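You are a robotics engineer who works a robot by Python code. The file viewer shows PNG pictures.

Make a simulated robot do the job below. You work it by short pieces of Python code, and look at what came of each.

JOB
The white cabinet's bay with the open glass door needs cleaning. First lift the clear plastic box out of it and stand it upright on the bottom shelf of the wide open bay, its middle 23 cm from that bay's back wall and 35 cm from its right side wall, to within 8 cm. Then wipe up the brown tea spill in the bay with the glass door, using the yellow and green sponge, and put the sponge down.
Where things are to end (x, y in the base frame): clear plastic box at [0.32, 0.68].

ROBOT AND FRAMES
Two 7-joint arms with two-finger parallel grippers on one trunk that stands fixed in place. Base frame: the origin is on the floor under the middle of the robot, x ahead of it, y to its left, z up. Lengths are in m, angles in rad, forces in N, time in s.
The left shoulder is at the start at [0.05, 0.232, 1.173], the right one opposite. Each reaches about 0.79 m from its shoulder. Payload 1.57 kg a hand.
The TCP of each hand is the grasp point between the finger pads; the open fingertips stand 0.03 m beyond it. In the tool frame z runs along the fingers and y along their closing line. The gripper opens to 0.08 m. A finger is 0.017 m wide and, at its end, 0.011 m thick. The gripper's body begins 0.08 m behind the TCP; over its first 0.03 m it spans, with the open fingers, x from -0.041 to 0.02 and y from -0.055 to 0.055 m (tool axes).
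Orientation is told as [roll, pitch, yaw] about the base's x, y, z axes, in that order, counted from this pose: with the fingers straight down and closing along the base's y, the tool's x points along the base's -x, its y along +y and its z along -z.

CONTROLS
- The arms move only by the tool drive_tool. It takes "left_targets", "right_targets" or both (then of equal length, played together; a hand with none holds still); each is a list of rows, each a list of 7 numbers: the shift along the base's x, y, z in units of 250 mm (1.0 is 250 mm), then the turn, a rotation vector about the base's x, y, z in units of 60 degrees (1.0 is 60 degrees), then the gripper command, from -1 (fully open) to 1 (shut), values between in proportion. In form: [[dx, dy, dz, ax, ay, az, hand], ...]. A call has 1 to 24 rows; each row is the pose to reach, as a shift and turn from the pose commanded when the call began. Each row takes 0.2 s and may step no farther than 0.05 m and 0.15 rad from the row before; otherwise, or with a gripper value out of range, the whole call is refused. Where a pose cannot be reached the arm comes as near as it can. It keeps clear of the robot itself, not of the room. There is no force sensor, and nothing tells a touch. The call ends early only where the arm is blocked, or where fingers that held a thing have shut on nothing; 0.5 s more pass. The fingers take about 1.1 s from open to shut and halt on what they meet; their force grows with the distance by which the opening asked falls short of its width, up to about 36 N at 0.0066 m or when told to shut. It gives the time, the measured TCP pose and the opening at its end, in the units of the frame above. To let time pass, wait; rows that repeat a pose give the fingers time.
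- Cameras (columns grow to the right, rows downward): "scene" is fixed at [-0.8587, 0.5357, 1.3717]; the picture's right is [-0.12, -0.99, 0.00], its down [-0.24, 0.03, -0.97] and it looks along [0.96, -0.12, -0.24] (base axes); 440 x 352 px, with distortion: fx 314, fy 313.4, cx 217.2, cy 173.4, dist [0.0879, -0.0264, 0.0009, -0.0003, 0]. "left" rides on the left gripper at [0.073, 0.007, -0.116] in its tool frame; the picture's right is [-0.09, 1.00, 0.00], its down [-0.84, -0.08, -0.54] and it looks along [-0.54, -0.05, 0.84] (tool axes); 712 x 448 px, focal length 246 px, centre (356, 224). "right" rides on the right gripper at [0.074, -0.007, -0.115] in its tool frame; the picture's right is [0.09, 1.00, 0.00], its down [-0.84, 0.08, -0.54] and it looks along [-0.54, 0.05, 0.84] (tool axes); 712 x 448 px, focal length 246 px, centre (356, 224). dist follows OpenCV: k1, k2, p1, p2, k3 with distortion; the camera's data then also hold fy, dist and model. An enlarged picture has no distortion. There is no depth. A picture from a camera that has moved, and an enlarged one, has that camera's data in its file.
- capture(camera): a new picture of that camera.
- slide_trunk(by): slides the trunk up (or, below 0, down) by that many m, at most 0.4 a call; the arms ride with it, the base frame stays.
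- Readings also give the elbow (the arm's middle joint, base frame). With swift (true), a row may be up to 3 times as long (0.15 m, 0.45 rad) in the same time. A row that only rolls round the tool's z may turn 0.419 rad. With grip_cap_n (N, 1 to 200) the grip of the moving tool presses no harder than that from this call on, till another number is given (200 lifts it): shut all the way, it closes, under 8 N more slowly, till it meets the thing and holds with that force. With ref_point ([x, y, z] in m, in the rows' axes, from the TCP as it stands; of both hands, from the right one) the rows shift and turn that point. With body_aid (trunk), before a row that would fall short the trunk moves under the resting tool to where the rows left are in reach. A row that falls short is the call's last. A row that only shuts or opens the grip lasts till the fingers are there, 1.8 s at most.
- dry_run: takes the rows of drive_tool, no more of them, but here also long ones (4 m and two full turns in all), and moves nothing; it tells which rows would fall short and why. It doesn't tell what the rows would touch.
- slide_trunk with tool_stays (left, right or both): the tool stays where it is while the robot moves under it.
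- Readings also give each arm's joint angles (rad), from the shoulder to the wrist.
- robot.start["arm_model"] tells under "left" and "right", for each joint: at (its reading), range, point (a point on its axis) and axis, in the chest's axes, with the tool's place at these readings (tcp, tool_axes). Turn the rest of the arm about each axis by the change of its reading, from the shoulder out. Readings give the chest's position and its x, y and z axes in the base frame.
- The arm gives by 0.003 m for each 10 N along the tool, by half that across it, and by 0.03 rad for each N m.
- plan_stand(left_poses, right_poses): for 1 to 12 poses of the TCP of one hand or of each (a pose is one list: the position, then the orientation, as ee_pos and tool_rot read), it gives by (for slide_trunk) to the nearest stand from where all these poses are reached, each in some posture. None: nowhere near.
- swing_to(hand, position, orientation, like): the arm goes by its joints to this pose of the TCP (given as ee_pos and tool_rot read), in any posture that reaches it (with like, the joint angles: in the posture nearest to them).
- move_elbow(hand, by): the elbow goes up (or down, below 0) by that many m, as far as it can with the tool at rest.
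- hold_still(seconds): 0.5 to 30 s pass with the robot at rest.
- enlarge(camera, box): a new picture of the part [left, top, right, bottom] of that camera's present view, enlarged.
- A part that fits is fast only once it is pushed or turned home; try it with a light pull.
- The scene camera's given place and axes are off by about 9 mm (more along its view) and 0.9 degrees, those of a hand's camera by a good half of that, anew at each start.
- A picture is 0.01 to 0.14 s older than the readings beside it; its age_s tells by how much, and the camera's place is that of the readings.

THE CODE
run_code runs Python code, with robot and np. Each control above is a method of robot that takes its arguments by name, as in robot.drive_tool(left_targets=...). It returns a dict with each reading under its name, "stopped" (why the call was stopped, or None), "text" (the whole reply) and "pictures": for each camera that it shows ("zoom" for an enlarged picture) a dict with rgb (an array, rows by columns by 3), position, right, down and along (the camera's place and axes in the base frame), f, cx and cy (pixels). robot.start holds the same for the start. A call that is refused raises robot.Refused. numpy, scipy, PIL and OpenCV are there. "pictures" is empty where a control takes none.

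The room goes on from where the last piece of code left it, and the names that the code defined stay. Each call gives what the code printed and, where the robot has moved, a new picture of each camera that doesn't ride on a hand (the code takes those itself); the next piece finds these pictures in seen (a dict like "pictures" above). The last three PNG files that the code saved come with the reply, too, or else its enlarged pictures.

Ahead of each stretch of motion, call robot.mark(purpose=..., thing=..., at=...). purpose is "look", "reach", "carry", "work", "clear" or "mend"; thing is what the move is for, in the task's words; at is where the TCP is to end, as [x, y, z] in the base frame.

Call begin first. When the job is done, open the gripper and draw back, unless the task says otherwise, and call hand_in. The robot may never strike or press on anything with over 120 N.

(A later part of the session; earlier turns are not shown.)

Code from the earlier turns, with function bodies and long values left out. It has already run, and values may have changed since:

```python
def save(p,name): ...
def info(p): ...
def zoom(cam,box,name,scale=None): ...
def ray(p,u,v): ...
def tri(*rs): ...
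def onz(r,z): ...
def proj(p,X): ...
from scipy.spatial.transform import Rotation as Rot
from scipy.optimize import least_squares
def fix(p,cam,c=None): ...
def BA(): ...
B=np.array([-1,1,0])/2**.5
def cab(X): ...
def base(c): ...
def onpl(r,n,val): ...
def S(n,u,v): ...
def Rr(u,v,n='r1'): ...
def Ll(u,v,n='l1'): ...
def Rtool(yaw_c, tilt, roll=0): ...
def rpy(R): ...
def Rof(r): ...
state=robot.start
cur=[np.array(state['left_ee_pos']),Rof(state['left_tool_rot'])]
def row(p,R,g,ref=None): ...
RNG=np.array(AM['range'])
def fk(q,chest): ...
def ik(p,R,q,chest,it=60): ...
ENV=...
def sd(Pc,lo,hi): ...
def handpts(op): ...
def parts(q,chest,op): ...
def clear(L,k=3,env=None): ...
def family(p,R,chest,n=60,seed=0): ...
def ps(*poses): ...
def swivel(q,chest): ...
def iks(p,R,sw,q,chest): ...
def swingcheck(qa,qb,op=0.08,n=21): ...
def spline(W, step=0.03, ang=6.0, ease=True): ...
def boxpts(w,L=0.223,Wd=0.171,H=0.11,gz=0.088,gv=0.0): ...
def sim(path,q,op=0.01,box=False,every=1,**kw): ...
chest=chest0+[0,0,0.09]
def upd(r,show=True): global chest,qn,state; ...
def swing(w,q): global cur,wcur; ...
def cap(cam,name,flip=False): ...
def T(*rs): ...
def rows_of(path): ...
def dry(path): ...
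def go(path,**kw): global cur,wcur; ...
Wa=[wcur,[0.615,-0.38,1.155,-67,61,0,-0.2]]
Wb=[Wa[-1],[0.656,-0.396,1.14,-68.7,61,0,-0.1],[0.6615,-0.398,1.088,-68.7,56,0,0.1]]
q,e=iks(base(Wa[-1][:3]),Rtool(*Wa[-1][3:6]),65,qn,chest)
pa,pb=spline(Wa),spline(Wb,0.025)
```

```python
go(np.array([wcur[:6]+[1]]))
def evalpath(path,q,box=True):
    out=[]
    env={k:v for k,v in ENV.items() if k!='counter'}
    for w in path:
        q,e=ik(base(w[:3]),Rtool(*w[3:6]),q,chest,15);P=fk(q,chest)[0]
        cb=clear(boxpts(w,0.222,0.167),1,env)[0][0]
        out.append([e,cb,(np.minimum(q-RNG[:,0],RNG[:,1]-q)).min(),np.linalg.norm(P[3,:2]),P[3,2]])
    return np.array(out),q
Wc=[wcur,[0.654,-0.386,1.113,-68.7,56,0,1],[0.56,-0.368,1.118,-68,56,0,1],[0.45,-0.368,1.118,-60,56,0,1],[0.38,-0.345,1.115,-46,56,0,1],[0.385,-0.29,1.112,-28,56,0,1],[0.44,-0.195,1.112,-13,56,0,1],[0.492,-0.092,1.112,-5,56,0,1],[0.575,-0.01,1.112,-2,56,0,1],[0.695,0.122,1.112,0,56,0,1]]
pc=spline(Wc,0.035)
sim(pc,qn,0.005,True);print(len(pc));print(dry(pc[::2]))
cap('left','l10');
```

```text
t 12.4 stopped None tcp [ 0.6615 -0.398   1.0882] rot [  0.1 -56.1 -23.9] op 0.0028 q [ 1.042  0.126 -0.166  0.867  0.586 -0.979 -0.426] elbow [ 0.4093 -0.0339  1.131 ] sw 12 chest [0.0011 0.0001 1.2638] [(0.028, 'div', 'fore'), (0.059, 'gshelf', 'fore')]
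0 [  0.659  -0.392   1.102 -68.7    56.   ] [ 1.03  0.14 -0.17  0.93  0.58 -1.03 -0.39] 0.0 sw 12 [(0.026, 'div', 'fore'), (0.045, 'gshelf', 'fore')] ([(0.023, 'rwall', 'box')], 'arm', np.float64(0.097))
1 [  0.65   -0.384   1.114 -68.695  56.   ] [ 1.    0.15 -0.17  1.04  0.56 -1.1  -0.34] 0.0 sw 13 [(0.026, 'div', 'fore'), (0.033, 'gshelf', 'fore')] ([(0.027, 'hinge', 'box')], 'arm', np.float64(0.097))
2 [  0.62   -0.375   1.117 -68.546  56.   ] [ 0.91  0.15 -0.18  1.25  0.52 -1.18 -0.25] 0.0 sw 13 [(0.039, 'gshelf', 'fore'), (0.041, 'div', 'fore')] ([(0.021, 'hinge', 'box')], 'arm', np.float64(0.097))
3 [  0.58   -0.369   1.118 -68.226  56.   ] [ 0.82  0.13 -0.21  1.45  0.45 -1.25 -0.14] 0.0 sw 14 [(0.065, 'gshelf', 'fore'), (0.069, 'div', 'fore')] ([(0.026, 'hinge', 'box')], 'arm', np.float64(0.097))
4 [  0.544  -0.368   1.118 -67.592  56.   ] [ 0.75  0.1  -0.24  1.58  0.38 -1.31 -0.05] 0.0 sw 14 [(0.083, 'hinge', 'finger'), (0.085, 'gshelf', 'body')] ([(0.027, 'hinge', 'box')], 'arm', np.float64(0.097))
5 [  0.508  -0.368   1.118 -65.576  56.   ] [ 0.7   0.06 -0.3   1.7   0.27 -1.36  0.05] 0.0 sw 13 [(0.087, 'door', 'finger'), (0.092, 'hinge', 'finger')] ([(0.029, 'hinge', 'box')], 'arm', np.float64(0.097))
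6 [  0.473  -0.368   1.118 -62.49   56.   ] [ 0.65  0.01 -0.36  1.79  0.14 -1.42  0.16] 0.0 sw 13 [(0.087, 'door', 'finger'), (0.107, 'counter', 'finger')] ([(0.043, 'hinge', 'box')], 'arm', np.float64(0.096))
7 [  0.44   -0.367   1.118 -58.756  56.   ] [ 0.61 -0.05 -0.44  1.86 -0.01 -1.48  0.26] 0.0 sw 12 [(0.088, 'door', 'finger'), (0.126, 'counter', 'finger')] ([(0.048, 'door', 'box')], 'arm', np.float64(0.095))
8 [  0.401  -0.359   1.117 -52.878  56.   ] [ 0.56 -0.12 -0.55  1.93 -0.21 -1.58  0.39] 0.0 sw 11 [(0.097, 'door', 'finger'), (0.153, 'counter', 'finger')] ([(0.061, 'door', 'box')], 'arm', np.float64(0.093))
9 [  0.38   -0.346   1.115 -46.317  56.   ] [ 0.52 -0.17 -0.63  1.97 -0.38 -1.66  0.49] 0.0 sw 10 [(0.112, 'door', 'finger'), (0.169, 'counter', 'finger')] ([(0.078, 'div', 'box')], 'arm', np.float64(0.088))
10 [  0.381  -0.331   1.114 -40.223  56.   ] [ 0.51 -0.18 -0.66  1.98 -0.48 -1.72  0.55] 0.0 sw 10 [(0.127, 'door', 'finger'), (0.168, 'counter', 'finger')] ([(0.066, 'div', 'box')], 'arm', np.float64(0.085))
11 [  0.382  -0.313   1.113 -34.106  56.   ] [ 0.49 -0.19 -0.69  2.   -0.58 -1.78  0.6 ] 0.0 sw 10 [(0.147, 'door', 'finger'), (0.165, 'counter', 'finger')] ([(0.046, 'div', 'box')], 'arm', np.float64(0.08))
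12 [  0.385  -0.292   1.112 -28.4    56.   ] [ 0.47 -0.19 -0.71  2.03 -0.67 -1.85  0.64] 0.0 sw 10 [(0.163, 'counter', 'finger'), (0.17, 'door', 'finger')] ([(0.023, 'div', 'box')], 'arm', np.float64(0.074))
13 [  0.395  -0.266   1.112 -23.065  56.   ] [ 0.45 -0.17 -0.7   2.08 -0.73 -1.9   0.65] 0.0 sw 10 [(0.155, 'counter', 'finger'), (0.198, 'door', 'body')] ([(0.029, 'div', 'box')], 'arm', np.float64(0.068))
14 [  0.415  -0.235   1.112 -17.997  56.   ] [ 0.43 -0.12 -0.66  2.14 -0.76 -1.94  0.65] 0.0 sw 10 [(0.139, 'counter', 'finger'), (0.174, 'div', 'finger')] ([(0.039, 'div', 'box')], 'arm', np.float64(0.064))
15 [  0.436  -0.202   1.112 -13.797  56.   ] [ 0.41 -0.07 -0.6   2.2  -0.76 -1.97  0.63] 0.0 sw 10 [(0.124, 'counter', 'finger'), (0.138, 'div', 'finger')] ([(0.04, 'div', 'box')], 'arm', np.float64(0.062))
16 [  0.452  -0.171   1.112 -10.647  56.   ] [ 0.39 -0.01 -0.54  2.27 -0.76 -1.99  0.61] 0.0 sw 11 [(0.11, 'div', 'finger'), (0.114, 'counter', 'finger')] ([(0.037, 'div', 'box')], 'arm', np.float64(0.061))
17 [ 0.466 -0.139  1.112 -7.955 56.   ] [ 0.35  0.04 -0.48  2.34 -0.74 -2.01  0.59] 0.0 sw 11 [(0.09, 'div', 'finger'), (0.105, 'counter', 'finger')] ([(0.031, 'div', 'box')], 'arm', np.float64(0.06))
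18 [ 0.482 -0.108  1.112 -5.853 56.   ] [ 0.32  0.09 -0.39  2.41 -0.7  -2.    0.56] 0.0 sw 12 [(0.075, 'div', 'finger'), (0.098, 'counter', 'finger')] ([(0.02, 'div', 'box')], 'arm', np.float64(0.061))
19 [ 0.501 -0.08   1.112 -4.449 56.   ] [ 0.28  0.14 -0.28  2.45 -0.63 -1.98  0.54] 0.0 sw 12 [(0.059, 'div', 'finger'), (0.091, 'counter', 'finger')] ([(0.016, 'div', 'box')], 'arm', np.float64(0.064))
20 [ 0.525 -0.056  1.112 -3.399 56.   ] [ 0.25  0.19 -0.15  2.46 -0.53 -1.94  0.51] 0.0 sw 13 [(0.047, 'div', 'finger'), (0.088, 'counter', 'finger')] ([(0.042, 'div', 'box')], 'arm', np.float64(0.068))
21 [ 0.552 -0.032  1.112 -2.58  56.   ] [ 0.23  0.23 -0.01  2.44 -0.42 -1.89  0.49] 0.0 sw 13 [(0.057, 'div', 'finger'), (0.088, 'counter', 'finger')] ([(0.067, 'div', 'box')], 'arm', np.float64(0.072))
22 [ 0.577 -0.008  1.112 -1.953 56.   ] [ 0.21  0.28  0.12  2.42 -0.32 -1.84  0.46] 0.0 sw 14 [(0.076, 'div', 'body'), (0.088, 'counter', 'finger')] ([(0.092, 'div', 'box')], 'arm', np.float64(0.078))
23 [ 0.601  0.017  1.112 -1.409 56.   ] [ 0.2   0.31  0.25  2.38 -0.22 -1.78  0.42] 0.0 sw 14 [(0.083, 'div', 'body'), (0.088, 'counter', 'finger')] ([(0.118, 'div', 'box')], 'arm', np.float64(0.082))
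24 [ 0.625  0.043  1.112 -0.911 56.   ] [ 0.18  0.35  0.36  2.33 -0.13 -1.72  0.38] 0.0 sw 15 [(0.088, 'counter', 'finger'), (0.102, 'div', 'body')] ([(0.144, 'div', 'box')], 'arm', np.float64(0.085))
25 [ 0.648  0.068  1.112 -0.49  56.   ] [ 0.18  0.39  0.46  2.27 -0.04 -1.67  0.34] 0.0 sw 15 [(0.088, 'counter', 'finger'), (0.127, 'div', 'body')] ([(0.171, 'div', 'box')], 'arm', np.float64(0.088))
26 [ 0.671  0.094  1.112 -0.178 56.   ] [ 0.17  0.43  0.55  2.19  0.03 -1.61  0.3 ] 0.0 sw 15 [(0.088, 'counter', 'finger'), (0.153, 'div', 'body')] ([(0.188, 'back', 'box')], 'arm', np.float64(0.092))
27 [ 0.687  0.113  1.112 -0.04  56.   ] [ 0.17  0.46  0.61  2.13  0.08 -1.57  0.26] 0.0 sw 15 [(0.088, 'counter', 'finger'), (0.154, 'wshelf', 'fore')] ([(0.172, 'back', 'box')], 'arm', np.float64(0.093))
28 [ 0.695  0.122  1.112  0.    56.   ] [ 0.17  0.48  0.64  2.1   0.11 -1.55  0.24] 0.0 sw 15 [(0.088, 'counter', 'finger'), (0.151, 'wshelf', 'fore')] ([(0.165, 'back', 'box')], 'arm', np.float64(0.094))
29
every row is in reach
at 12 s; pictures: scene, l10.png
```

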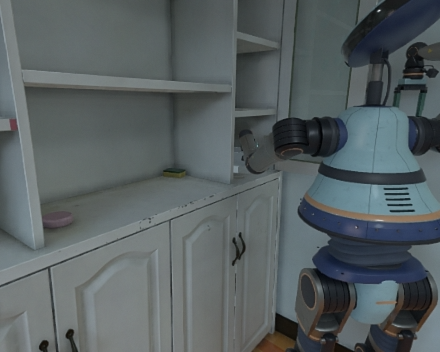

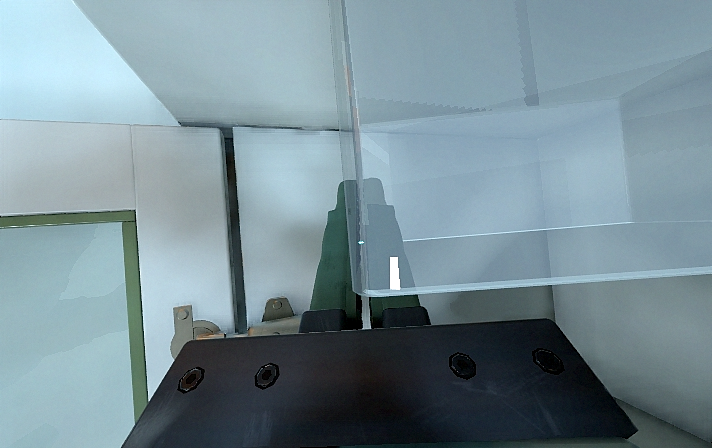

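```python
robot.mark(purpose='carry',thing='clear plastic box',at=base([0.712,0.14,1.088]).tolist())
go(spline([wcur,[0.656,-0.388,1.112,-68.7,56,0,1],[0.62,-0.376,1.119,-68.5,56,0,1]],0.025))
cap('left','l11');zoom('right',[500,250,690,410],'r6');zoom('scene',[222,130,284,180],'s12',2);
```

```text
t 13.9 stopped None tcp [ 0.6197 -0.3738  1.1177] rot [ -0.9 -55.8 -23. ] op 0.0028 q [ 0.918  0.133 -0.152  1.237  0.508 -1.194 -0.265] elbow [ 0.3958 -0.0207  1.1052] sw 12 chest [-0.     -0.      1.2633] [(0.036, 'gshelf', 'fore'), (0.042, 'div', 'fore')]
r6 (448, 712, 3) {'position': [0.2291, -0.3023, 1.4394], 'right': [-0.093, 0.9957, -0.0005], 'down': [0.8367, 0.0784, 0.542], 'along': [0.5398, 0.05, -0.8403], 'f': 687.4, 'cx': -284.8, 'cy': -72.8, 'age_s': 0.043}
s12 (351, 440, 3) {'position': [-0.8587, 0.5357, 1.3717], 'right': [-0.1232, -0.9924, 0.0], 'down': [-0.2363, 0.0293, -0.9712], 'along': [0.9638, -0.1196, -0.2381], 'f': 2199.8, 'cx': -30.2, 'cy': 304.2, 'age_s': 0.065}
at 14 s; pictures: scene, l11.png, r6.png, s12.png
```

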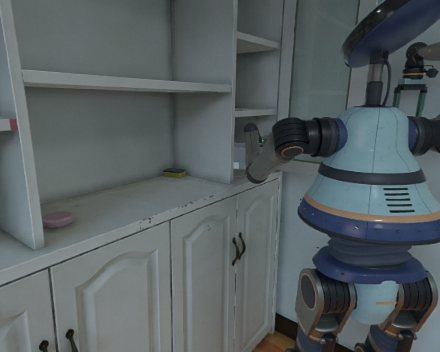

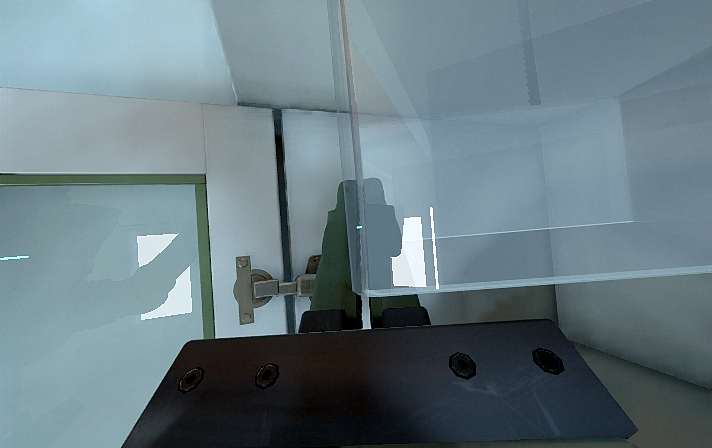

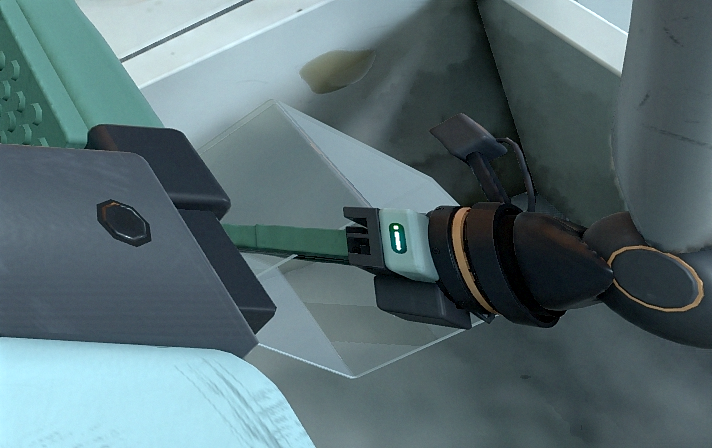

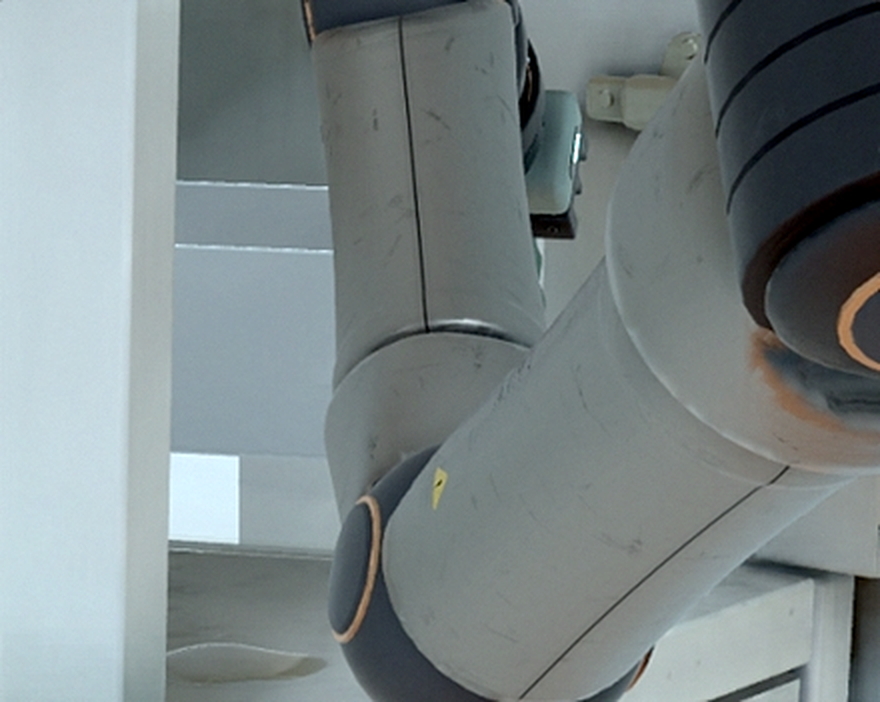

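```python
import time
def boxclear2d(w,L=0.222,Wd=0.167):
    th=np.radians(w[3]+90);u=np.array([np.cos(th),np.sin(th)]);v=np.array([-u[1],u[0]]);c=np.array(w[:2])+u*L/2
    D=np.array([[0.588,-0.128],[0.588,-0.103]])-c;d=np.abs(np.c_[D@u,D@v])-[L/2,Wd/2]
    m=(np.linalg.norm(np.maximum(d,0),axis=1)+np.minimum(d.max(1),0)).min()
    C=np.array([c+i*u*L/2+j*v*Wd/2 for i in(1,-1) for j in(1,-1)])
    m=min(m,sd(np.c_[C,np.full(4,1.1)],*ENV['div']).min(),C[:,1].min()+0.488)
    return m
# feasible map near the divider: for each yaw, the best joint margin at 3 cm box clearance
qs=np.array([0.35,0.04,-0.48,2.34,-0.74,-1.95,0.59])
for z,tilt in [(1.112,56),(1.112,60)]:
  for yaw in (-25,-15,-5,5,15):
    line=[]
    for b in (-0.28,-0.24,-0.2,-0.16,-0.12,-0.1,-0.08,-0.06,-0.04):
        a=0.3
        while a<0.6 and boxclear2d([a,b,z,yaw])>0.033:a+=0.002
        W_=base([a,b,z])-0.21*Rtool(yaw,tilt)[:,2];d=np.linalg.norm(W_-fk(qs,chest)[0][1])
        RN=RNG.copy();RNG[3,1]=3;RNG[5]=[-3,3];q,e=iks(base([a,b,z]),Rtool(yaw,tilt),11,qs,chest);RNG[:]=RN
        line.append(f'{a:.3f}:{q[3]:.2f}/{q[5]:.2f}')
    print(z,tilt,yaw,' '.join(line))
```

```text
1.112 56 -25 0.386:2.04/-1.90 0.396:2.20/-1.93 0.416:2.34/-1.93 0.434:2.46/-1.93 0.452:2.57/-1.91 0.462:2.61/-1.89 0.472:2.65/-1.87 0.480:2.68/-1.85 0.496:2.68/-1.81
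1.112 56 -15 0.420:1.90/-1.91 0.432:2.06/-1.94 0.442:2.21/-1.96 0.454:2.35/-1.96 0.464:2.47/-1.96 0.470:2.53/-1.95 0.474:2.58/-1.95 0.484:2.62/-1.92 0.600:2.33/-1.70
1.112 56 -5 0.456:1.74/-1.92 0.460:1.92/-1.96 0.464:2.08/-1.99 0.468:2.23/-2.01 0.470:2.37/-2.03 0.472:2.44/-2.03 0.476:2.50/-2.02 0.600:2.24/-1.76 0.600:2.29/-1.76
1.112 56 5 0.486:1.56/-1.94 0.482:1.76/-2.00 0.478:1.94/-2.04 0.474:2.10/-2.07 0.472:2.26/-2.09 0.474:2.33/-2.10 0.492:2.37/-2.06 0.600:2.17/-1.83 0.600:2.22/-1.83
1.112 56 15 0.510:1.35/-1.97 0.498:1.59/-2.04 0.488:1.79/-2.09 0.476:1.98/-2.14 0.476:2.13/-2.16 0.486:2.19/-2.14 0.548:2.14/-2.02 0.600:2.07/-1.91 0.600:2.12/-1.90
1.112 60 -25 0.386:2.05/-1.83 0.396:2.21/-1.86 0.416:2.35/-1.85 0.434:2.47/-1.84 0.452:2.58/-1.80 0.462:2.63/-1.78 0.472:2.66/-1.75 0.480:2.70/-1.72 0.496:2.70/-1.68
1.112 60 -15 0.420:1.91/-1.86 0.432:2.07/-1.87 0.442:2.22/-1.89 0.454:2.36/-1.89 0.464:2.48/-1.87 0.470:2.54/-1.86 0.474:2.60/-1.84 0.484:2.63/-1.81 0.600:2.35/-1.60
1.112 60 -5 0.456:1.75/-1.87 0.460:1.92/-1.91 0.464:2.08/-1.93 0.468:2.23/-1.94 0.470:2.38/-1.95 0.472:2.44/-1.95 0.476:2.50/-1.94 0.600:2.26/-1.67 0.600:2.31/-1.67
1.112 60 5 0.486:1.56/-1.90 0.482:1.76/-1.95 0.478:1.94/-1.99 0.474:2.11/-2.01 0.472:2.26/-2.03 0.474:2.33/-2.03 0.492:2.37/-1.99 0.600:2.18/-1.76 0.600:2.23/-1.75
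1.112 60 15 0.510:1.35/-1.94 0.498:1.58/-2.00 0.488:1.78/-2.05 0.476:1.97/-2.09 0.476:2.13/-2.11 0.486:2.19/-2.09 0.548:2.15/-1.95 0.600:2.08/-1.84 0.600:2.13/-1.84
at 14 s; pictures: none, as the robot has not moved
```

```python
wg=[0.6615,-0.398,1.088,-68.7,56,0,1]
_old=boxpts
BT=np.array([Rtool(*wg[3:6]).T@(p-base(wg[:3])) for _,p,_ in _old(wg,0.222,0.168)])
def boxpts(w,**k): return [('box',p,0) for p in base(w[:3])+BT@Rtool(*w[3:6]).T]
Wc=[wcur,[0.55,-0.366,1.12,-67.5,56,0,1],[0.45,-0.368,1.12,-60,56,0,1],[0.378,-0.348,1.117,-46,56,0,1],[0.374,-0.295,1.115,-28,56,0,1],[0.413,-0.24,1.115,-18,57,0,1],[0.445,-0.18,1.115,-9,58.5,0,1],[0.464,-0.122,1.115,-3.5,59.5,0,1],[0.476,-0.088,1.115,-1.5,59.5,0,1],[0.50,-0.066,1.115,-0.5,59,0,1],[0.535,-0.045,1.115,0,58,0,1],[0.578,-0.008,1.115,0,57,0,1],[0.69,0.122,1.113,0,56,0,1]]
pc=spline(Wc,0.04,7)
sim(pc,qn,0.005,True);print(len(pc));print(dry(pc[:24]))
print(min(boxclear2d(w) for w in np.concatenate([np.linspace(a,b,6) for a,b in zip(pc[:-1],pc[1:])])))
```

```text
0 [  0.607  -0.373   1.119 -68.453  56.   ] [ 0.88  0.13 -0.16  1.31  0.48 -1.21 -0.23] 0.0 sw 12 [(0.045, 'gshelf', 'fore'), (0.051, 'div', 'fore')] ([(0.022, 'hinge', 'box')], 'arm', np.float64(0.098))
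1 [  0.58   -0.368   1.12  -68.121  56.   ] [ 0.82  0.11 -0.18  1.44  0.44 -1.27 -0.16] 0.0 sw 12 [(0.064, 'gshelf', 'fore'), (0.07, 'div', 'fore')] ([(0.027, 'hinge', 'box')], 'arm', np.float64(0.098))
2 [  0.542  -0.366   1.12  -67.269  56.   ] [ 0.75  0.08 -0.22  1.59  0.36 -1.33 -0.07] 0.0 sw 12 [(0.084, 'gshelf', 'body'), (0.084, 'hinge', 'finger')] ([(0.03, 'hinge', 'box')], 'arm', np.float64(0.098))
3 [  0.503  -0.367   1.12  -65.072  56.   ] [ 0.69  0.03 -0.28  1.72  0.24 -1.38  0.04] 0.0 sw 12 [(0.089, 'door', 'finger'), (0.094, 'hinge', 'finger')] ([(0.032, 'hinge', 'box')], 'arm', np.float64(0.098))
4 [  0.464  -0.368   1.12  -61.575  56.   ] [ 0.64 -0.03 -0.36  1.81  0.09 -1.44  0.16] 0.0 sw 11 [(0.088, 'door', 'finger'), (0.111, 'hinge', 'finger')] ([(0.046, 'door', 'box')], 'arm', np.float64(0.097))
5 [  0.424  -0.365   1.12  -56.715  56.   ] [ 0.59 -0.1  -0.46  1.89 -0.1  -1.52  0.28] 0.0 sw 10 [(0.09, 'door', 'finger'), (0.138, 'counter', 'finger')] ([(0.051, 'div', 'box')], 'arm', np.float64(0.096))
6 [  0.385  -0.354   1.118 -49.407  56.   ] [ 0.53 -0.18 -0.59  1.95 -0.32 -1.62  0.42] 0.0 sw 9 [(0.102, 'door', 'finger'), (0.166, 'counter', 'finger')] ([(0.07, 'door', 'box')], 'arm', np.float64(0.092))
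7 [  0.377  -0.34    1.116 -42.413  56.   ] [ 0.51 -0.21 -0.65  1.96 -0.47 -1.69  0.51] 0.0 sw 9 [(0.118, 'door', 'finger'), (0.172, 'counter', 'finger')] ([(0.078, 'div', 'box')], 'arm', np.float64(0.088))
8 [  0.375  -0.322   1.116 -35.515  56.   ] [ 0.49 -0.23 -0.68  1.98 -0.59 -1.76  0.58] 0.0 sw 8 [(0.138, 'door', 'finger'), (0.173, 'counter', 'finger')] ([(0.06, 'div', 'box')], 'arm', np.float64(0.083))
9 [  0.374  -0.299   1.115 -28.931  56.   ] [ 0.47 -0.23 -0.71  2.01 -0.7  -1.84  0.62] 0.0 sw 8 [(0.163, 'door', 'finger'), (0.174, 'counter', 'finger')] ([(0.037, 'div', 'box')], 'arm', np.float64(0.076))
10 [  0.388  -0.27    1.115 -22.989  56.332] [ 0.45 -0.2  -0.7   2.06 -0.76 -1.89  0.64] 0.0 sw 8 [(0.162, 'counter', 'finger'), (0.194, 'door', 'body')] ([(0.035, 'div', 'box')], 'arm', np.float64(0.071))
11 [  0.415  -0.237   1.115 -17.485  57.067] [ 0.43 -0.14 -0.65  2.12 -0.79 -1.92  0.64] 0.0 sw 9 [(0.141, 'counter', 'finger'), (0.175, 'div', 'finger')] ([(0.039, 'div', 'box')], 'arm', np.float64(0.068))
12 [  0.434  -0.203   1.115 -12.128  57.935] [ 0.41 -0.09 -0.62  2.18 -0.83 -1.95  0.64] 0.0 sw 9 [(0.128, 'counter', 'finger'), (0.14, 'div', 'finger')] ([(0.044, 'div', 'box')], 'arm', np.float64(0.065))
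13 [ 0.449 -0.168  1.115 -7.691 58.758] [ 0.37 -0.03 -0.58  2.25 -0.86 -1.97  0.63] 0.0 sw 10 [(0.111, 'div', 'finger'), (0.118, 'counter', 'finger')] ([(0.041, 'div', 'box')], 'arm', np.float64(0.063))
14 [ 0.461 -0.132  1.115 -4.223 59.453] [ 0.33  0.03 -0.53  2.34 -0.87 -1.99  0.62] 0.0 sw 11 [(0.096, 'div', 'finger'), (0.112, 'counter', 'finger')] ([(0.036, 'div', 'box')], 'arm', np.float64(0.062))
15 [ 0.473 -0.094  1.115 -1.834 59.5  ] [ 0.28  0.09 -0.45  2.43 -0.84 -2.    0.59] 0.0 sw 12 [(0.085, 'div', 'finger'), (0.106, 'counter', 'finger')] ([(0.027, 'div', 'box')], 'arm', np.float64(0.061))
16 [ 0.499 -0.067  1.115 -0.534 59.035] [ 0.25  0.15 -0.31  2.46 -0.73 -1.97  0.57] 0.0 sw 13 [(0.063, 'div', 'finger'), (0.096, 'counter', 'finger')] ([(0.035, 'div', 'box')], 'arm', np.float64(0.065))
17 [ 0.532 -0.047  1.115 -0.008 58.092] [ 0.25  0.19 -0.15  2.44 -0.59 -1.92  0.54] 0.0 sw 13 [(0.05, 'div', 'finger'), (0.092, 'counter', 'finger')] ([(0.056, 'div', 'box')], 'arm', np.float64(0.07))
18 [ 0.562 -0.023  1.115  0.    57.314] [ 0.24  0.24  0.    2.42 -0.45 -1.87  0.5 ] 0.0 sw 13 [(0.066, 'div', 'finger'), (0.092, 'counter', 'finger')] ([(0.08, 'div', 'box')], 'arm', np.float64(0.076))
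19 [ 0.589  0.003  1.115  0.    56.85 ] [ 0.22  0.29  0.16  2.39 -0.32 -1.81  0.45] 0.0 sw 14 [(0.075, 'div', 'body'), (0.091, 'counter', 'finger')] ([(0.106, 'div', 'box')], 'arm', np.float64(0.081))
20 [ 0.616  0.031  1.115  0.    56.52 ] [ 0.21  0.33  0.29  2.34 -0.2  -1.75  0.41] 0.0 sw 14 [(0.09, 'div', 'body'), (0.091, 'counter', 'finger')] ([(0.134, 'div', 'box')], 'arm', np.float64(0.085))
21 [ 0.642  0.059  1.114  0.    56.252] [ 0.19  0.38  0.42  2.28 -0.09 -1.69  0.36] 0.0 sw 15 [(0.091, 'counter', 'finger'), (0.117, 'div', 'body')] ([(0.162, 'div', 'box')], 'arm', np.float64(0.088))
22 [ 0.666  0.089  1.114  0.    56.07 ] [ 0.18  0.42  0.53  2.21  0.01 -1.63  0.3 ] 0.0 sw 15 [(0.09, 'counter', 'finger'), (0.147, 'div', 'body')] ([(0.192, 'div', 'box')], 'arm', np.float64(0.092))
23 [ 0.682  0.111  1.113  0.    56.008] [ 0.18  0.45  0.6   2.15  0.07 -1.59  0.26] 0.0 sw 15 [(0.089, 'counter', 'finger'), (0.155, 'wshelf', 'fore')] ([(0.179, 'back', 'box')], 'arm', np.float64(0.094))
24 [ 0.69   0.122  1.113  0.    56.   ] [ 0.17  0.47  0.64  2.12  0.1  -1.57  0.24] 0.0 sw 15 [(0.089, 'counter', 'finger'), (0.152, 'wshelf', 'fore')] ([(0.171, 'back', 'box')], 'arm', np.float64(0.094))
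25
every row is in reach
0.027692148873888617
at 14 s; pictures: scene
```

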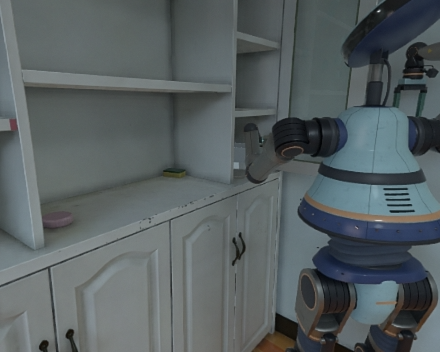

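```python
p1=spline(Wc[:4],0.035,6);print(len(p1))
go(p1);cap('left','l12');cap('right','r7');
```

```text
10
t 16.2 stopped None tcp [ 0.3784 -0.3468  1.1157] rot [ -0.6 -56.1  -0.6] op 0.0028 q [ 0.648 -0.038 -0.754  1.957 -0.241 -1.717  0.674] elbow [ 0.315  -0.0228  1.0361] sw 23 chest [-0.0001 -0.0002  1.2636] [(0.11, 'door', 'finger'), (0.173, 'counter', 'finger')]
at 16 s; pictures: scene, l12.png, r7.png
```

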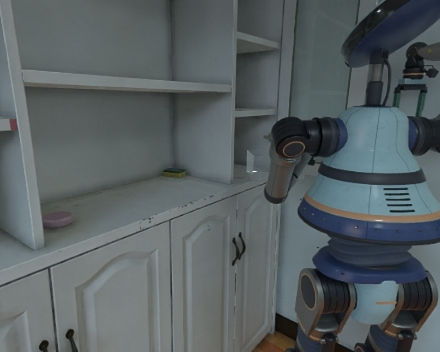

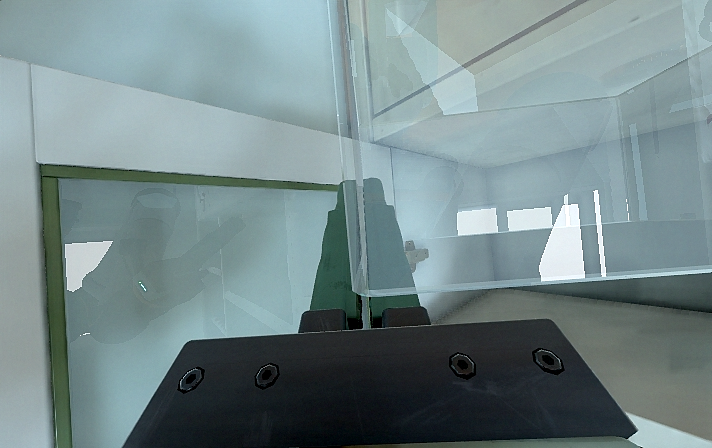

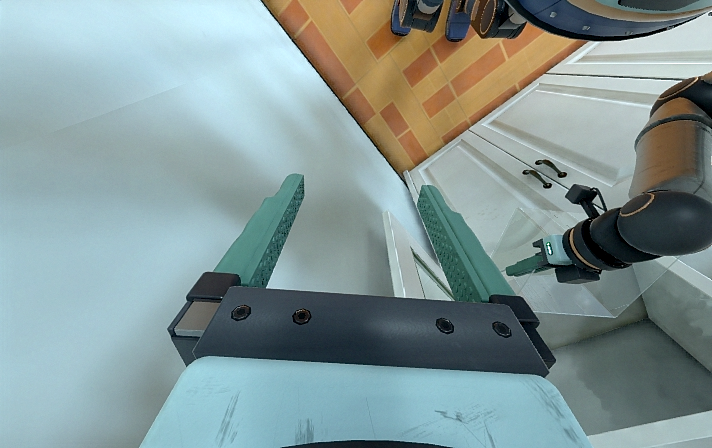

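```python
Wd=[wcur]+Wc[4:-1]+[[0.705,0.14,1.108,0,56,0,1]]
p2=spline(Wd,0.033,6);print(len(p2))
sim(p2,qn,0.005,True);print(dry(p2))
for sw in (20,30,40,50):
    q=qn.copy();o=[]
    for w in p2[3:16]:
        q,e=iks(base(w[:3]),Rtool(*w[3:6]),sw,q,chest);L=parts(q,chest,0.005);BP=np.array([p for _,p,_ in boxpts(w)])
        o.append(f"{q[5]:.2f}/{np.linalg.norm(fk(q,chest)[0][3,:2]):.3f}/{min(np.linalg.norm(BP-p,axis=1).min()-r for n,p,r in L if n in('upper','fore')):.3f}")
    print(sw,*o)
```

```text
22
0 [  0.377  -0.344   1.117 -43.72   56.   ] [ 0.65 -0.05 -0.77  1.96 -0.28 -1.75  0.7 ] 0.0 sw 23 [(0.114, 'door', 'finger'), (0.172, 'counter', 'finger')] ([(0.08, 'div', 'box')], 'arm', np.float64(0.082))
1 [  0.375  -0.333   1.116 -39.319  56.   ] [ 0.64 -0.06 -0.79  1.96 -0.35 -1.81  0.74] 0.0 sw 23 [(0.126, 'door', 'finger'), (0.173, 'counter', 'finger')] ([(0.072, 'div', 'box')], 'arm', np.float64(0.076))
2 [  0.374  -0.315   1.115 -33.396  56.   ] [ 0.63 -0.08 -0.82  1.98 -0.44 -1.9   0.79] 0.0 sw 23 [(0.145, 'door', 'finger'), (0.174, 'counter', 'finger')] ([(0.052, 'div', 'box')], 'arm', np.float64(0.066))
3 [  0.374  -0.295   1.115 -27.893  56.   ] [ 0.61 -0.08 -0.84  2.01 -0.51 -1.98  0.82] 0.0 sw 23 [(0.168, 'door', 'finger'), (0.174, 'counter', 'finger')] ([(0.037, 'div', 'box')], 'arm', np.float64(0.052))
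4 [  0.389  -0.269   1.115 -22.867  56.344] [ 0.57 -0.07 -0.8   2.06 -0.6  -2.01  0.79] 0.0 sw 20 [(0.162, 'counter', 'finger'), (0.194, 'door', 'body')] ([(0.035, 'div', 'box')], 'arm', np.float64(0.048))
5 [  0.412  -0.241   1.115 -18.198  56.975] [ 0.52 -0.04 -0.73  2.11 -0.67 -2.01  0.75] 0.0 sw 18 [(0.143, 'counter', 'finger'), (0.18, 'div', 'finger')] ([(0.039, 'div', 'box')], 'arm', np.float64(0.051))
6 [  0.429  -0.213   1.115 -13.596  57.676] [ 0.47 -0.03 -0.68  2.16 -0.74 -2.01  0.71] 0.0 sw 15 [(0.131, 'counter', 'finger'), (0.149, 'div', 'finger')] ([(0.042, 'div', 'box')], 'arm', np.float64(0.054))
7 [ 0.443 -0.184  1.115 -9.445 58.421] [ 0.42 -0.01 -0.62  2.22 -0.8  -2.01  0.68] 0.0 sw 14 [(0.122, 'counter', 'finger'), (0.122, 'div', 'finger')] ([(0.042, 'div', 'box')], 'arm', np.float64(0.056))
8 [ 0.454 -0.153  1.115 -6.124 59.105] [ 0.37  0.02 -0.58  2.29 -0.84 -2.01  0.66] 0.0 sw 13 [(0.103, 'div', 'finger'), (0.115, 'counter', 'finger')] ([(0.039, 'div', 'box')], 'arm', np.float64(0.058))
9 [ 0.464 -0.122  1.115 -3.483 59.5  ] [ 0.32  0.06 -0.52  2.36 -0.85 -2.01  0.63] 0.0 sw 12 [(0.093, 'div', 'finger'), (0.11, 'counter', 'finger')] ([(0.034, 'div', 'box')], 'arm', np.float64(0.06))
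10 [ 0.475 -0.091  1.115 -1.629 59.5  ] [ 0.28  0.11 -0.45  2.44 -0.82 -2.01  0.6 ] 0.0 sw 13 [(0.084, 'div', 'finger'), (0.105, 'counter', 'finger')] ([(0.026, 'div', 'box')], 'arm', np.float64(0.061))
11 [ 0.498 -0.068  1.115 -0.558 59.059] [ 0.26  0.16 -0.32  2.46 -0.73 -1.98  0.58] 0.0 sw 13 [(0.064, 'div', 'finger'), (0.096, 'counter', 'finger')] ([(0.034, 'div', 'box')], 'arm', np.float64(0.064))
12 [ 0.526 -0.051  1.115 -0.052 58.264] [ 0.25  0.2  -0.19  2.45 -0.61 -1.94  0.55] 0.0 sw 14 [(0.05, 'div', 'finger'), (0.092, 'counter', 'finger')] ([(0.052, 'div', 'box')], 'arm', np.float64(0.069))
13 [ 0.552 -0.032  1.115  0.    57.551] [ 0.25  0.24 -0.05  2.43 -0.49 -1.89  0.52] 0.0 sw 14 [(0.058, 'div', 'finger'), (0.092, 'counter', 'finger')] ([(0.071, 'div', 'box')], 'arm', np.float64(0.073))
14 [ 0.576 -0.01   1.115  0.    57.024] [ 0.23  0.28  0.08  2.4  -0.37 -1.84  0.48] 0.0 sw 14 [(0.074, 'div', 'body'), (0.092, 'counter', 'finger')] ([(0.093, 'div', 'box')], 'arm', np.float64(0.078))
15 [ 0.599  0.013  1.115  0.    56.746] [ 0.21  0.31  0.2   2.37 -0.27 -1.79  0.45] 0.0 sw 15 [(0.078, 'div', 'body'), (0.091, 'counter', 'finger')] ([(0.116, 'div', 'box')], 'arm', np.float64(0.082))
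16 [ 0.622  0.037  1.114  0.    56.501] [ 0.2   0.35  0.32  2.33 -0.17 -1.74  0.41] 0.0 sw 15 [(0.091, 'counter', 'finger'), (0.095, 'div', 'body')] ([(0.14, 'div', 'box')], 'arm', np.float64(0.086))
17 [ 0.644  0.061  1.113  0.    56.296] [ 0.19  0.39  0.42  2.27 -0.08 -1.68  0.37] 0.0 sw 15 [(0.089, 'counter', 'finger'), (0.119, 'div', 'body')] ([(0.164, 'div', 'box')], 'arm', np.float64(0.089))
18 [ 0.665  0.086  1.112  0.    56.139] [ 0.17  0.42  0.52  2.21  0.01 -1.63  0.32] 0.0 sw 15 [(0.088, 'counter', 'finger'), (0.144, 'div', 'body')] ([(0.189, 'div', 'box')], 'arm', np.float64(0.092))
19 [ 0.685  0.112  1.11   0.    56.038] [ 0.16  0.46  0.6   2.14  0.08 -1.57  0.27] 0.0 sw 16 [(0.086, 'counter', 'finger'), (0.157, 'wshelf', 'fore')] ([(0.176, 'back', 'box')], 'arm', np.float64(0.094))
20 [ 0.698  0.13   1.109  0.    56.004] [ 0.16  0.49  0.66  2.08  0.13 -1.53  0.24] 0.0 sw 16 [(0.085, 'counter', 'finger'), (0.153, 'wshelf', 'fore')] ([(0.163, 'back', 'box')], 'arm', np.float64(0.096))
21 [ 0.705  0.14   1.108  0.    56.   ] [ 0.15  0.5   0.69  2.05  0.15 -1.51  0.22] 0.0 sw 16 [(0.084, 'counter', 'finger'), (0.151, 'wshelf', 'fore')] ([(0.156, 'back', 'box')], 'arm', np.float64(0.096))
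every row is in reach
20 -1.96/0.290/0.058 -2.01/0.294/0.049 -2.01/0.293/0.051 -2.01/0.289/0.053 -2.01/0.288/0.055 -2.01/0.288/0.057 -2.01/0.290/0.059 -2.01/0.297/0.060 -2.01/0.320/0.060 -1.99/0.346/0.061 -1.93/0.355/0.068 -1.87/0.363/0.074 -1.81/0.370/0.080
30 -2.01/0.317/0.042 -2.01/0.297/0.047 -2.01/0.296/0.049 -2.01/0.291/0.052 -2.01/0.290/0.054 -2.01/0.290/0.056 -2.01/0.292/0.058 -2.01/0.299/0.059 -2.01/0.323/0.058 -2.01/0.357/0.055 -1.99/0.394/0.051 -1.92/0.400/0.066 -1.84/0.405/0.075
40 -2.01/0.322/0.039 -2.01/0.300/0.045 -2.01/0.298/0.048 -2.01/0.293/0.051 -2.01/0.292/0.053 -2.01/0.291/0.055 -2.01/0.294/0.057 -2.01/0.301/0.058 -2.01/0.326/0.057 -2.01/0.362/0.052 -2.01/0.415/0.041 -1.94/0.435/0.052 -1.85/0.438/0.069
50 -2.01/0.327/0.036 -2.01/0.303/0.043 -2.01/0.301/0.046 -2.01/0.296/0.049 -2.01/0.294/0.052 -2.01/0.293/0.054 -2.01/0.296/0.056 -2.01/0.303/0.057 -2.01/0.329/0.055 -2.01/0.368/0.048 -2.01/0.439/0.030 -1.95/0.466/0.035 -1.84/0.468/0.058
at 16 s; pictures: scene
```

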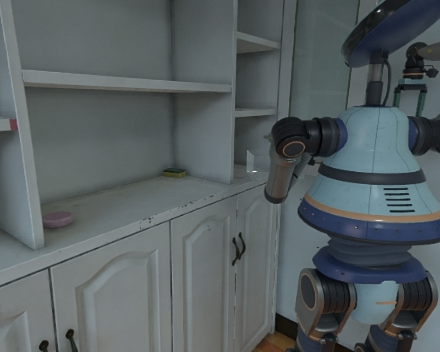

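```python
def ikr(p,R,q,rad=0.318):
    q,e=ik(p,R,q,chest)
    if np.linalg.norm(fk(q,chest)[0][3,:2])>=rad: return q,e
    def f(q):
        P,t,Rt,_=fk(q,chest)
        return np.r_[p-t,0.3*Rot.from_matrix(R@Rt.T).as_rotvec(),np.linalg.norm(P[3,:2])-rad]
    s=least_squares(f,q);return s.x,np.linalg.norm(s.fun)
Wd=[wcur,[0.371,-0.295,1.115,-28,58.5,0,1],[0.407,-0.24,1.115,-18,62,0,1],[0.439,-0.18,1.116,-9.5,64,0,1],[0.458,-0.122,1.118,-3.5,64.5,0,1],[0.469,-0.09,1.119,0,64,0,1],[0.498,-0.068,1.119,1,62,0,1],[0.535,-0.047,1.118,0.5,59.5,0,1],[0.578,-0.008,1.116,0,57,0,1],[0.705,0.14,1.108,0,56,0,1]]
p2=spline(Wd,0.033,6.3);print(len(p2),dry(p2))
q=qn.copy()
for w in p2:
    q,e=ikr(base(w[:3]),Rtool(*w[3:6]),q);L=parts(q,chest,0.005);Bp=boxpts(w);BP=np.array([p for _,p,_ in Bp])
    print(np.round(w[:5],3),np.round(q,2),round(e,3),clear(Bp,2),round(min(np.linalg.norm(BP-p,axis=1).min()-r for n,p,r in L if n in('upper','fore')),3))
```

```text
22 every row is in reach
[  0.376  -0.343   1.117 -43.62   56.147] [ 0.66 -0.04 -0.78  1.96 -0.27 -1.76  0.72] 0.0 [(0.029, 'counter', 'box'), (0.08, 'div', 'box')] 0.081
[  0.373  -0.332   1.116 -39.042  56.6  ] [ 0.66 -0.04 -0.83  1.97 -0.33 -1.83  0.79] 0.0 [(0.028, 'counter', 'box'), (0.072, 'div', 'box')] 0.074
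[  0.371  -0.313   1.115 -32.916  57.528] [ 0.66 -0.03 -0.88  1.99 -0.41 -1.92  0.86] 0.0 [(0.029, 'counter', 'box'), (0.052, 'div', 'box')] 0.06
[  0.371  -0.292   1.115 -27.274  58.671] [ 0.66 -0.02 -0.92  2.03 -0.49 -2.    0.91] 0.0 [(0.031, 'counter', 'box'), (0.037, 'div', 'box')] 0.042
[  0.388  -0.265   1.115 -22.127  60.487] [ 0.61  0.01 -0.9   2.08 -0.58 -2.03  0.9 ] 0.0 [(0.033, 'counter', 'box'), (0.034, 'div', 'box')] 0.038
[  0.409  -0.237   1.115 -17.465  62.148] [ 0.56  0.05 -0.85  2.13 -0.67 -2.03  0.87] 0.0 [(0.035, 'counter', 'box'), (0.038, 'div', 'box')] 0.04
[  0.425  -0.208   1.115 -13.197  63.294] [ 0.5   0.09 -0.81  2.19 -0.74 -2.03  0.85] 0.0 [(0.036, 'counter', 'box'), (0.04, 'div', 'box')] 0.041
[ 0.439 -0.179  1.116 -9.371 64.015] [ 0.45  0.12 -0.75  2.24 -0.79 -2.04  0.81] 0.0 [(0.037, 'counter', 'box'), (0.039, 'div', 'box')] 0.042
[ 0.45  -0.148  1.117 -6.122 64.376] [ 0.4   0.15 -0.7   2.31 -0.83 -2.04  0.78] 0.0 [(0.037, 'div', 'box'), (0.038, 'counter', 'box')] 0.043
[ 0.46  -0.117  1.118 -2.908 64.483] [ 0.34  0.18 -0.63  2.38 -0.86 -2.04  0.74] 0.0 [(0.031, 'div', 'box'), (0.04, 'counter', 'box')] 0.045
[ 0.471 -0.087  1.119  0.18  63.875] [ 0.29  0.2  -0.55  2.44 -0.87 -2.04  0.7 ] 0.0 [(0.027, 'div', 'box'), (0.04, 'counter', 'box')] 0.049
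[ 0.498 -0.068  1.119  1.    61.976] [ 0.28  0.24 -0.39  2.45 -0.74 -2.01  0.67] 0.0 [(0.035, 'counter', 'box'), (0.037, 'div', 'box')] 0.057
[ 0.527 -0.052  1.118  0.621 60.011] [ 0.27  0.27 -0.24  2.44 -0.59 -1.96  0.64] 0.0 [(0.031, 'counter', 'box'), (0.052, 'div', 'box')] 0.064
[ 0.553 -0.033  1.117  0.241 58.265] [ 0.25  0.31 -0.09  2.42 -0.45 -1.92  0.6 ] 0.0 [(0.029, 'counter', 'box'), (0.071, 'div', 'box')] 0.069
[ 0.576 -0.01   1.116  0.001 57.03 ] [ 0.23  0.35  0.05  2.4  -0.32 -1.87  0.56] 0.0 [(0.028, 'counter', 'box'), (0.093, 'div', 'box')] 0.074
[ 0.599  0.014  1.115  0.    56.704] [ 0.2   0.39  0.18  2.37 -0.22 -1.81  0.53] 0.0 [(0.026, 'counter', 'box'), (0.117, 'div', 'box')] 0.08
[ 0.621  0.037  1.114  0.    56.446] [ 0.17  0.42  0.3   2.33 -0.12 -1.75  0.49] 0.0 [(0.025, 'counter', 'box'), (0.14, 'div', 'box')] 0.085
[ 0.643  0.062  1.112  0.    56.25 ] [ 0.15  0.45  0.4   2.28 -0.03 -1.68  0.44] 0.0 [(0.024, 'counter', 'box'), (0.165, 'div', 'box')] 0.089
[ 0.664  0.087  1.111  0.    56.111] [ 0.13  0.49  0.5   2.21  0.05 -1.62  0.4 ] 0.0 [(0.023, 'counter', 'box'), (0.19, 'div', 'box')] 0.092
[ 0.685  0.112  1.11   0.    56.029] [ 0.11  0.52  0.59  2.14  0.12 -1.56  0.35] 0.0 [(0.022, 'counter', 'box'), (0.176, 'back', 'box')] 0.094
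[ 0.698  0.131  1.109  0.    56.003] [ 0.11  0.54  0.64  2.08  0.17 -1.52  0.31] 0.0 [(0.021, 'counter', 'box'), (0.163, 'back', 'box')] 0.096
[ 0.705  0.14   1.108  0.    56.   ] [ 0.1   0.55  0.67  2.05  0.19 -1.5   0.29] 0.0 [(0.02, 'counter', 'box'), (0.156, 'back', 'box')] 0.096
at 16 s; pictures: scene
```

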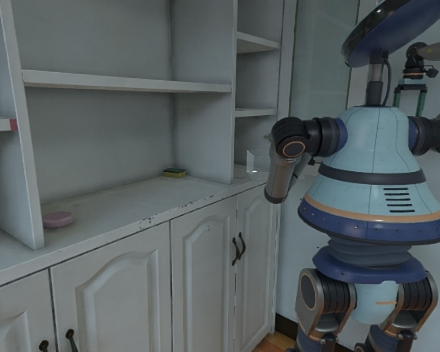

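```python
go(p2);cap('left','l13');zoom('scene',[110,110,260,230],'s13',2);
```

```text
t 21.2 stopped None tcp [0.7053 0.1412 1.1084] rot [ -0.5 -56.4  45.3] op 0.0028 q [ 0.295  0.344  0.761  2.058  0.052 -1.52   0.009] elbow [0.3444 0.1415 1.0069] sw 2 chest [-0.     -0.      1.2632] [(0.084, 'counter', 'finger'), (0.153, 'wshelf', 'fore')]
s13 (351, 440, 3) {'position': [-0.8587, 0.5357, 1.3717], 'right': [-0.1232, -0.9924, 0.0], 'down': [-0.2363, 0.0293, -0.9712], 'along': [0.9638, -0.1196, -0.2381], 'f': 919.5, 'cx': 312.8, 'cy': 185.3, 'age_s': 0.082}
at 21 s; pictures: scene, l13.png, s13.png
```

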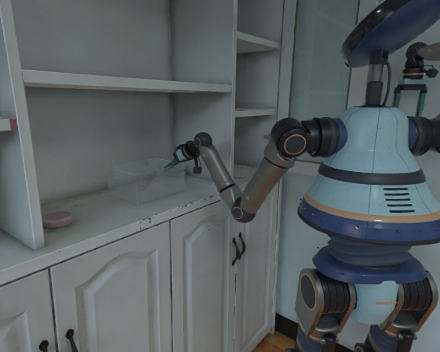

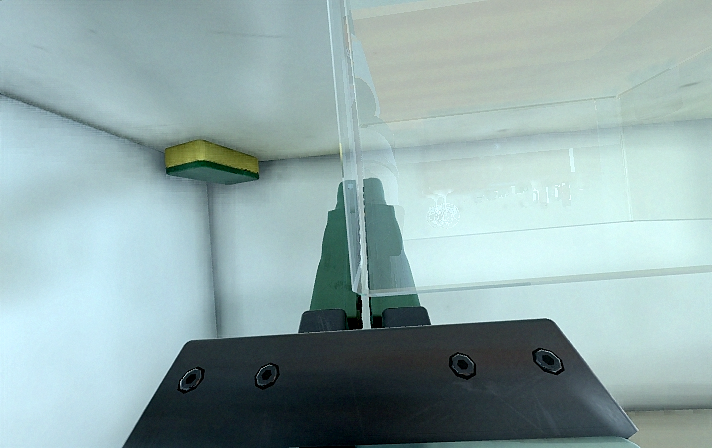

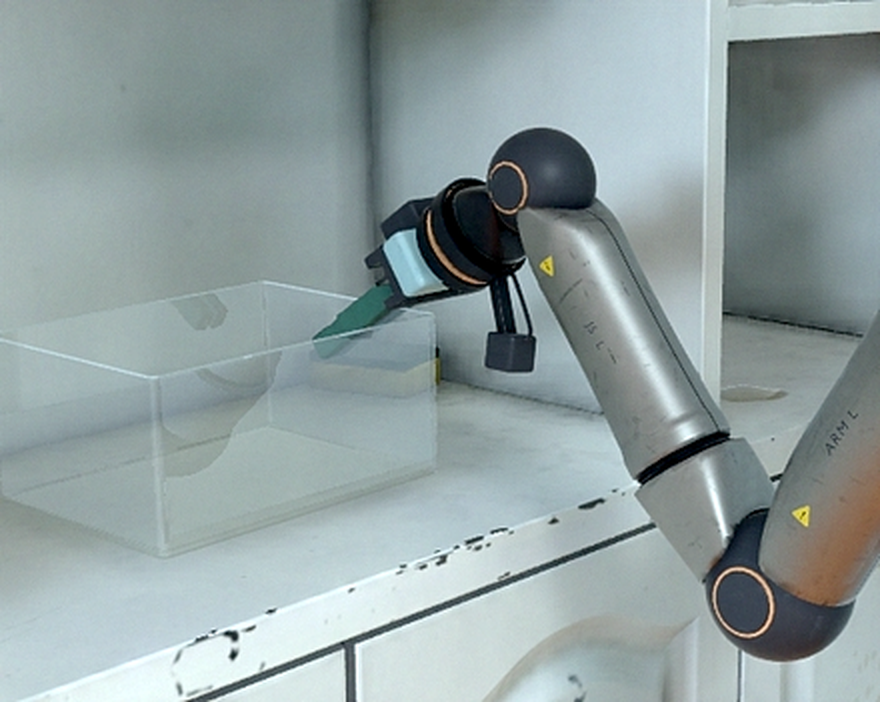

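```python
zoom('left',[150,122,275,200],'l14');
go(spline([wcur,[0.709,0.143,1.0872,0,56,0,1]],0.01))
robot.mark(purpose='clear',thing='clear plastic box',at=base([0.70,0.143,1.15]).tolist())
go(np.array([wcur[:6]+[0.1]]))
cap('left','l15');zoom('scene',[100,110,250,230],'s14',2);
```

```text
l14 (448, 712, 3) {'position': [0.2967, 0.5073, 1.1119], 'right': [-0.6684, 0.7403, 0.0721], 'down': [0.0595, -0.0434, 0.9973], 'along': [0.7415, 0.6708, -0.015], 'f': 1398.4, 'cx': 1173.4, 'cy': 582.8, 'age_s': 0.021}
t 22.3 stopped None tcp [0.7085 0.1426 1.0965] rot [  0.5 -56.1  44.4] op 0.0027 q [ 0.276  0.333  0.766  2.033  0.052 -1.48   0.002] elbow [0.3415 0.1471 1.0013] sw 2 chest [-0.0001 -0.0022  1.2637] [(0.072, 'counter', 'finger'), (0.162, 'wshelf', 'fore')]
t 23.3 stopped None tcp [0.7105 0.1435 1.0873] rot [ -0.1 -55.9  44.9] op 0.0356 q [ 0.265  0.325  0.775  2.023  0.058 -1.463  0.   ] elbow [0.3333 0.1439 1.0028] sw 2 chest [0.     0.0001 1.2622] [(0.063, 'counter', 'finger'), (0.169, 'wshelf', 'fore')]
s14 (351, 440, 3) {'position': [-0.8587, 0.5357, 1.3717], 'right': [-0.1232, -0.9924, 0.0], 'down': [-0.2363, 0.0293, -0.9712], 'along': [0.9638, -0.1196, -0.2381], 'f': 919.5, 'cx': 341.6, 'cy': 185.3, 'age_s': 0.111}
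at 23 s; pictures: scene, l14.png, l15.png, s14.png
```

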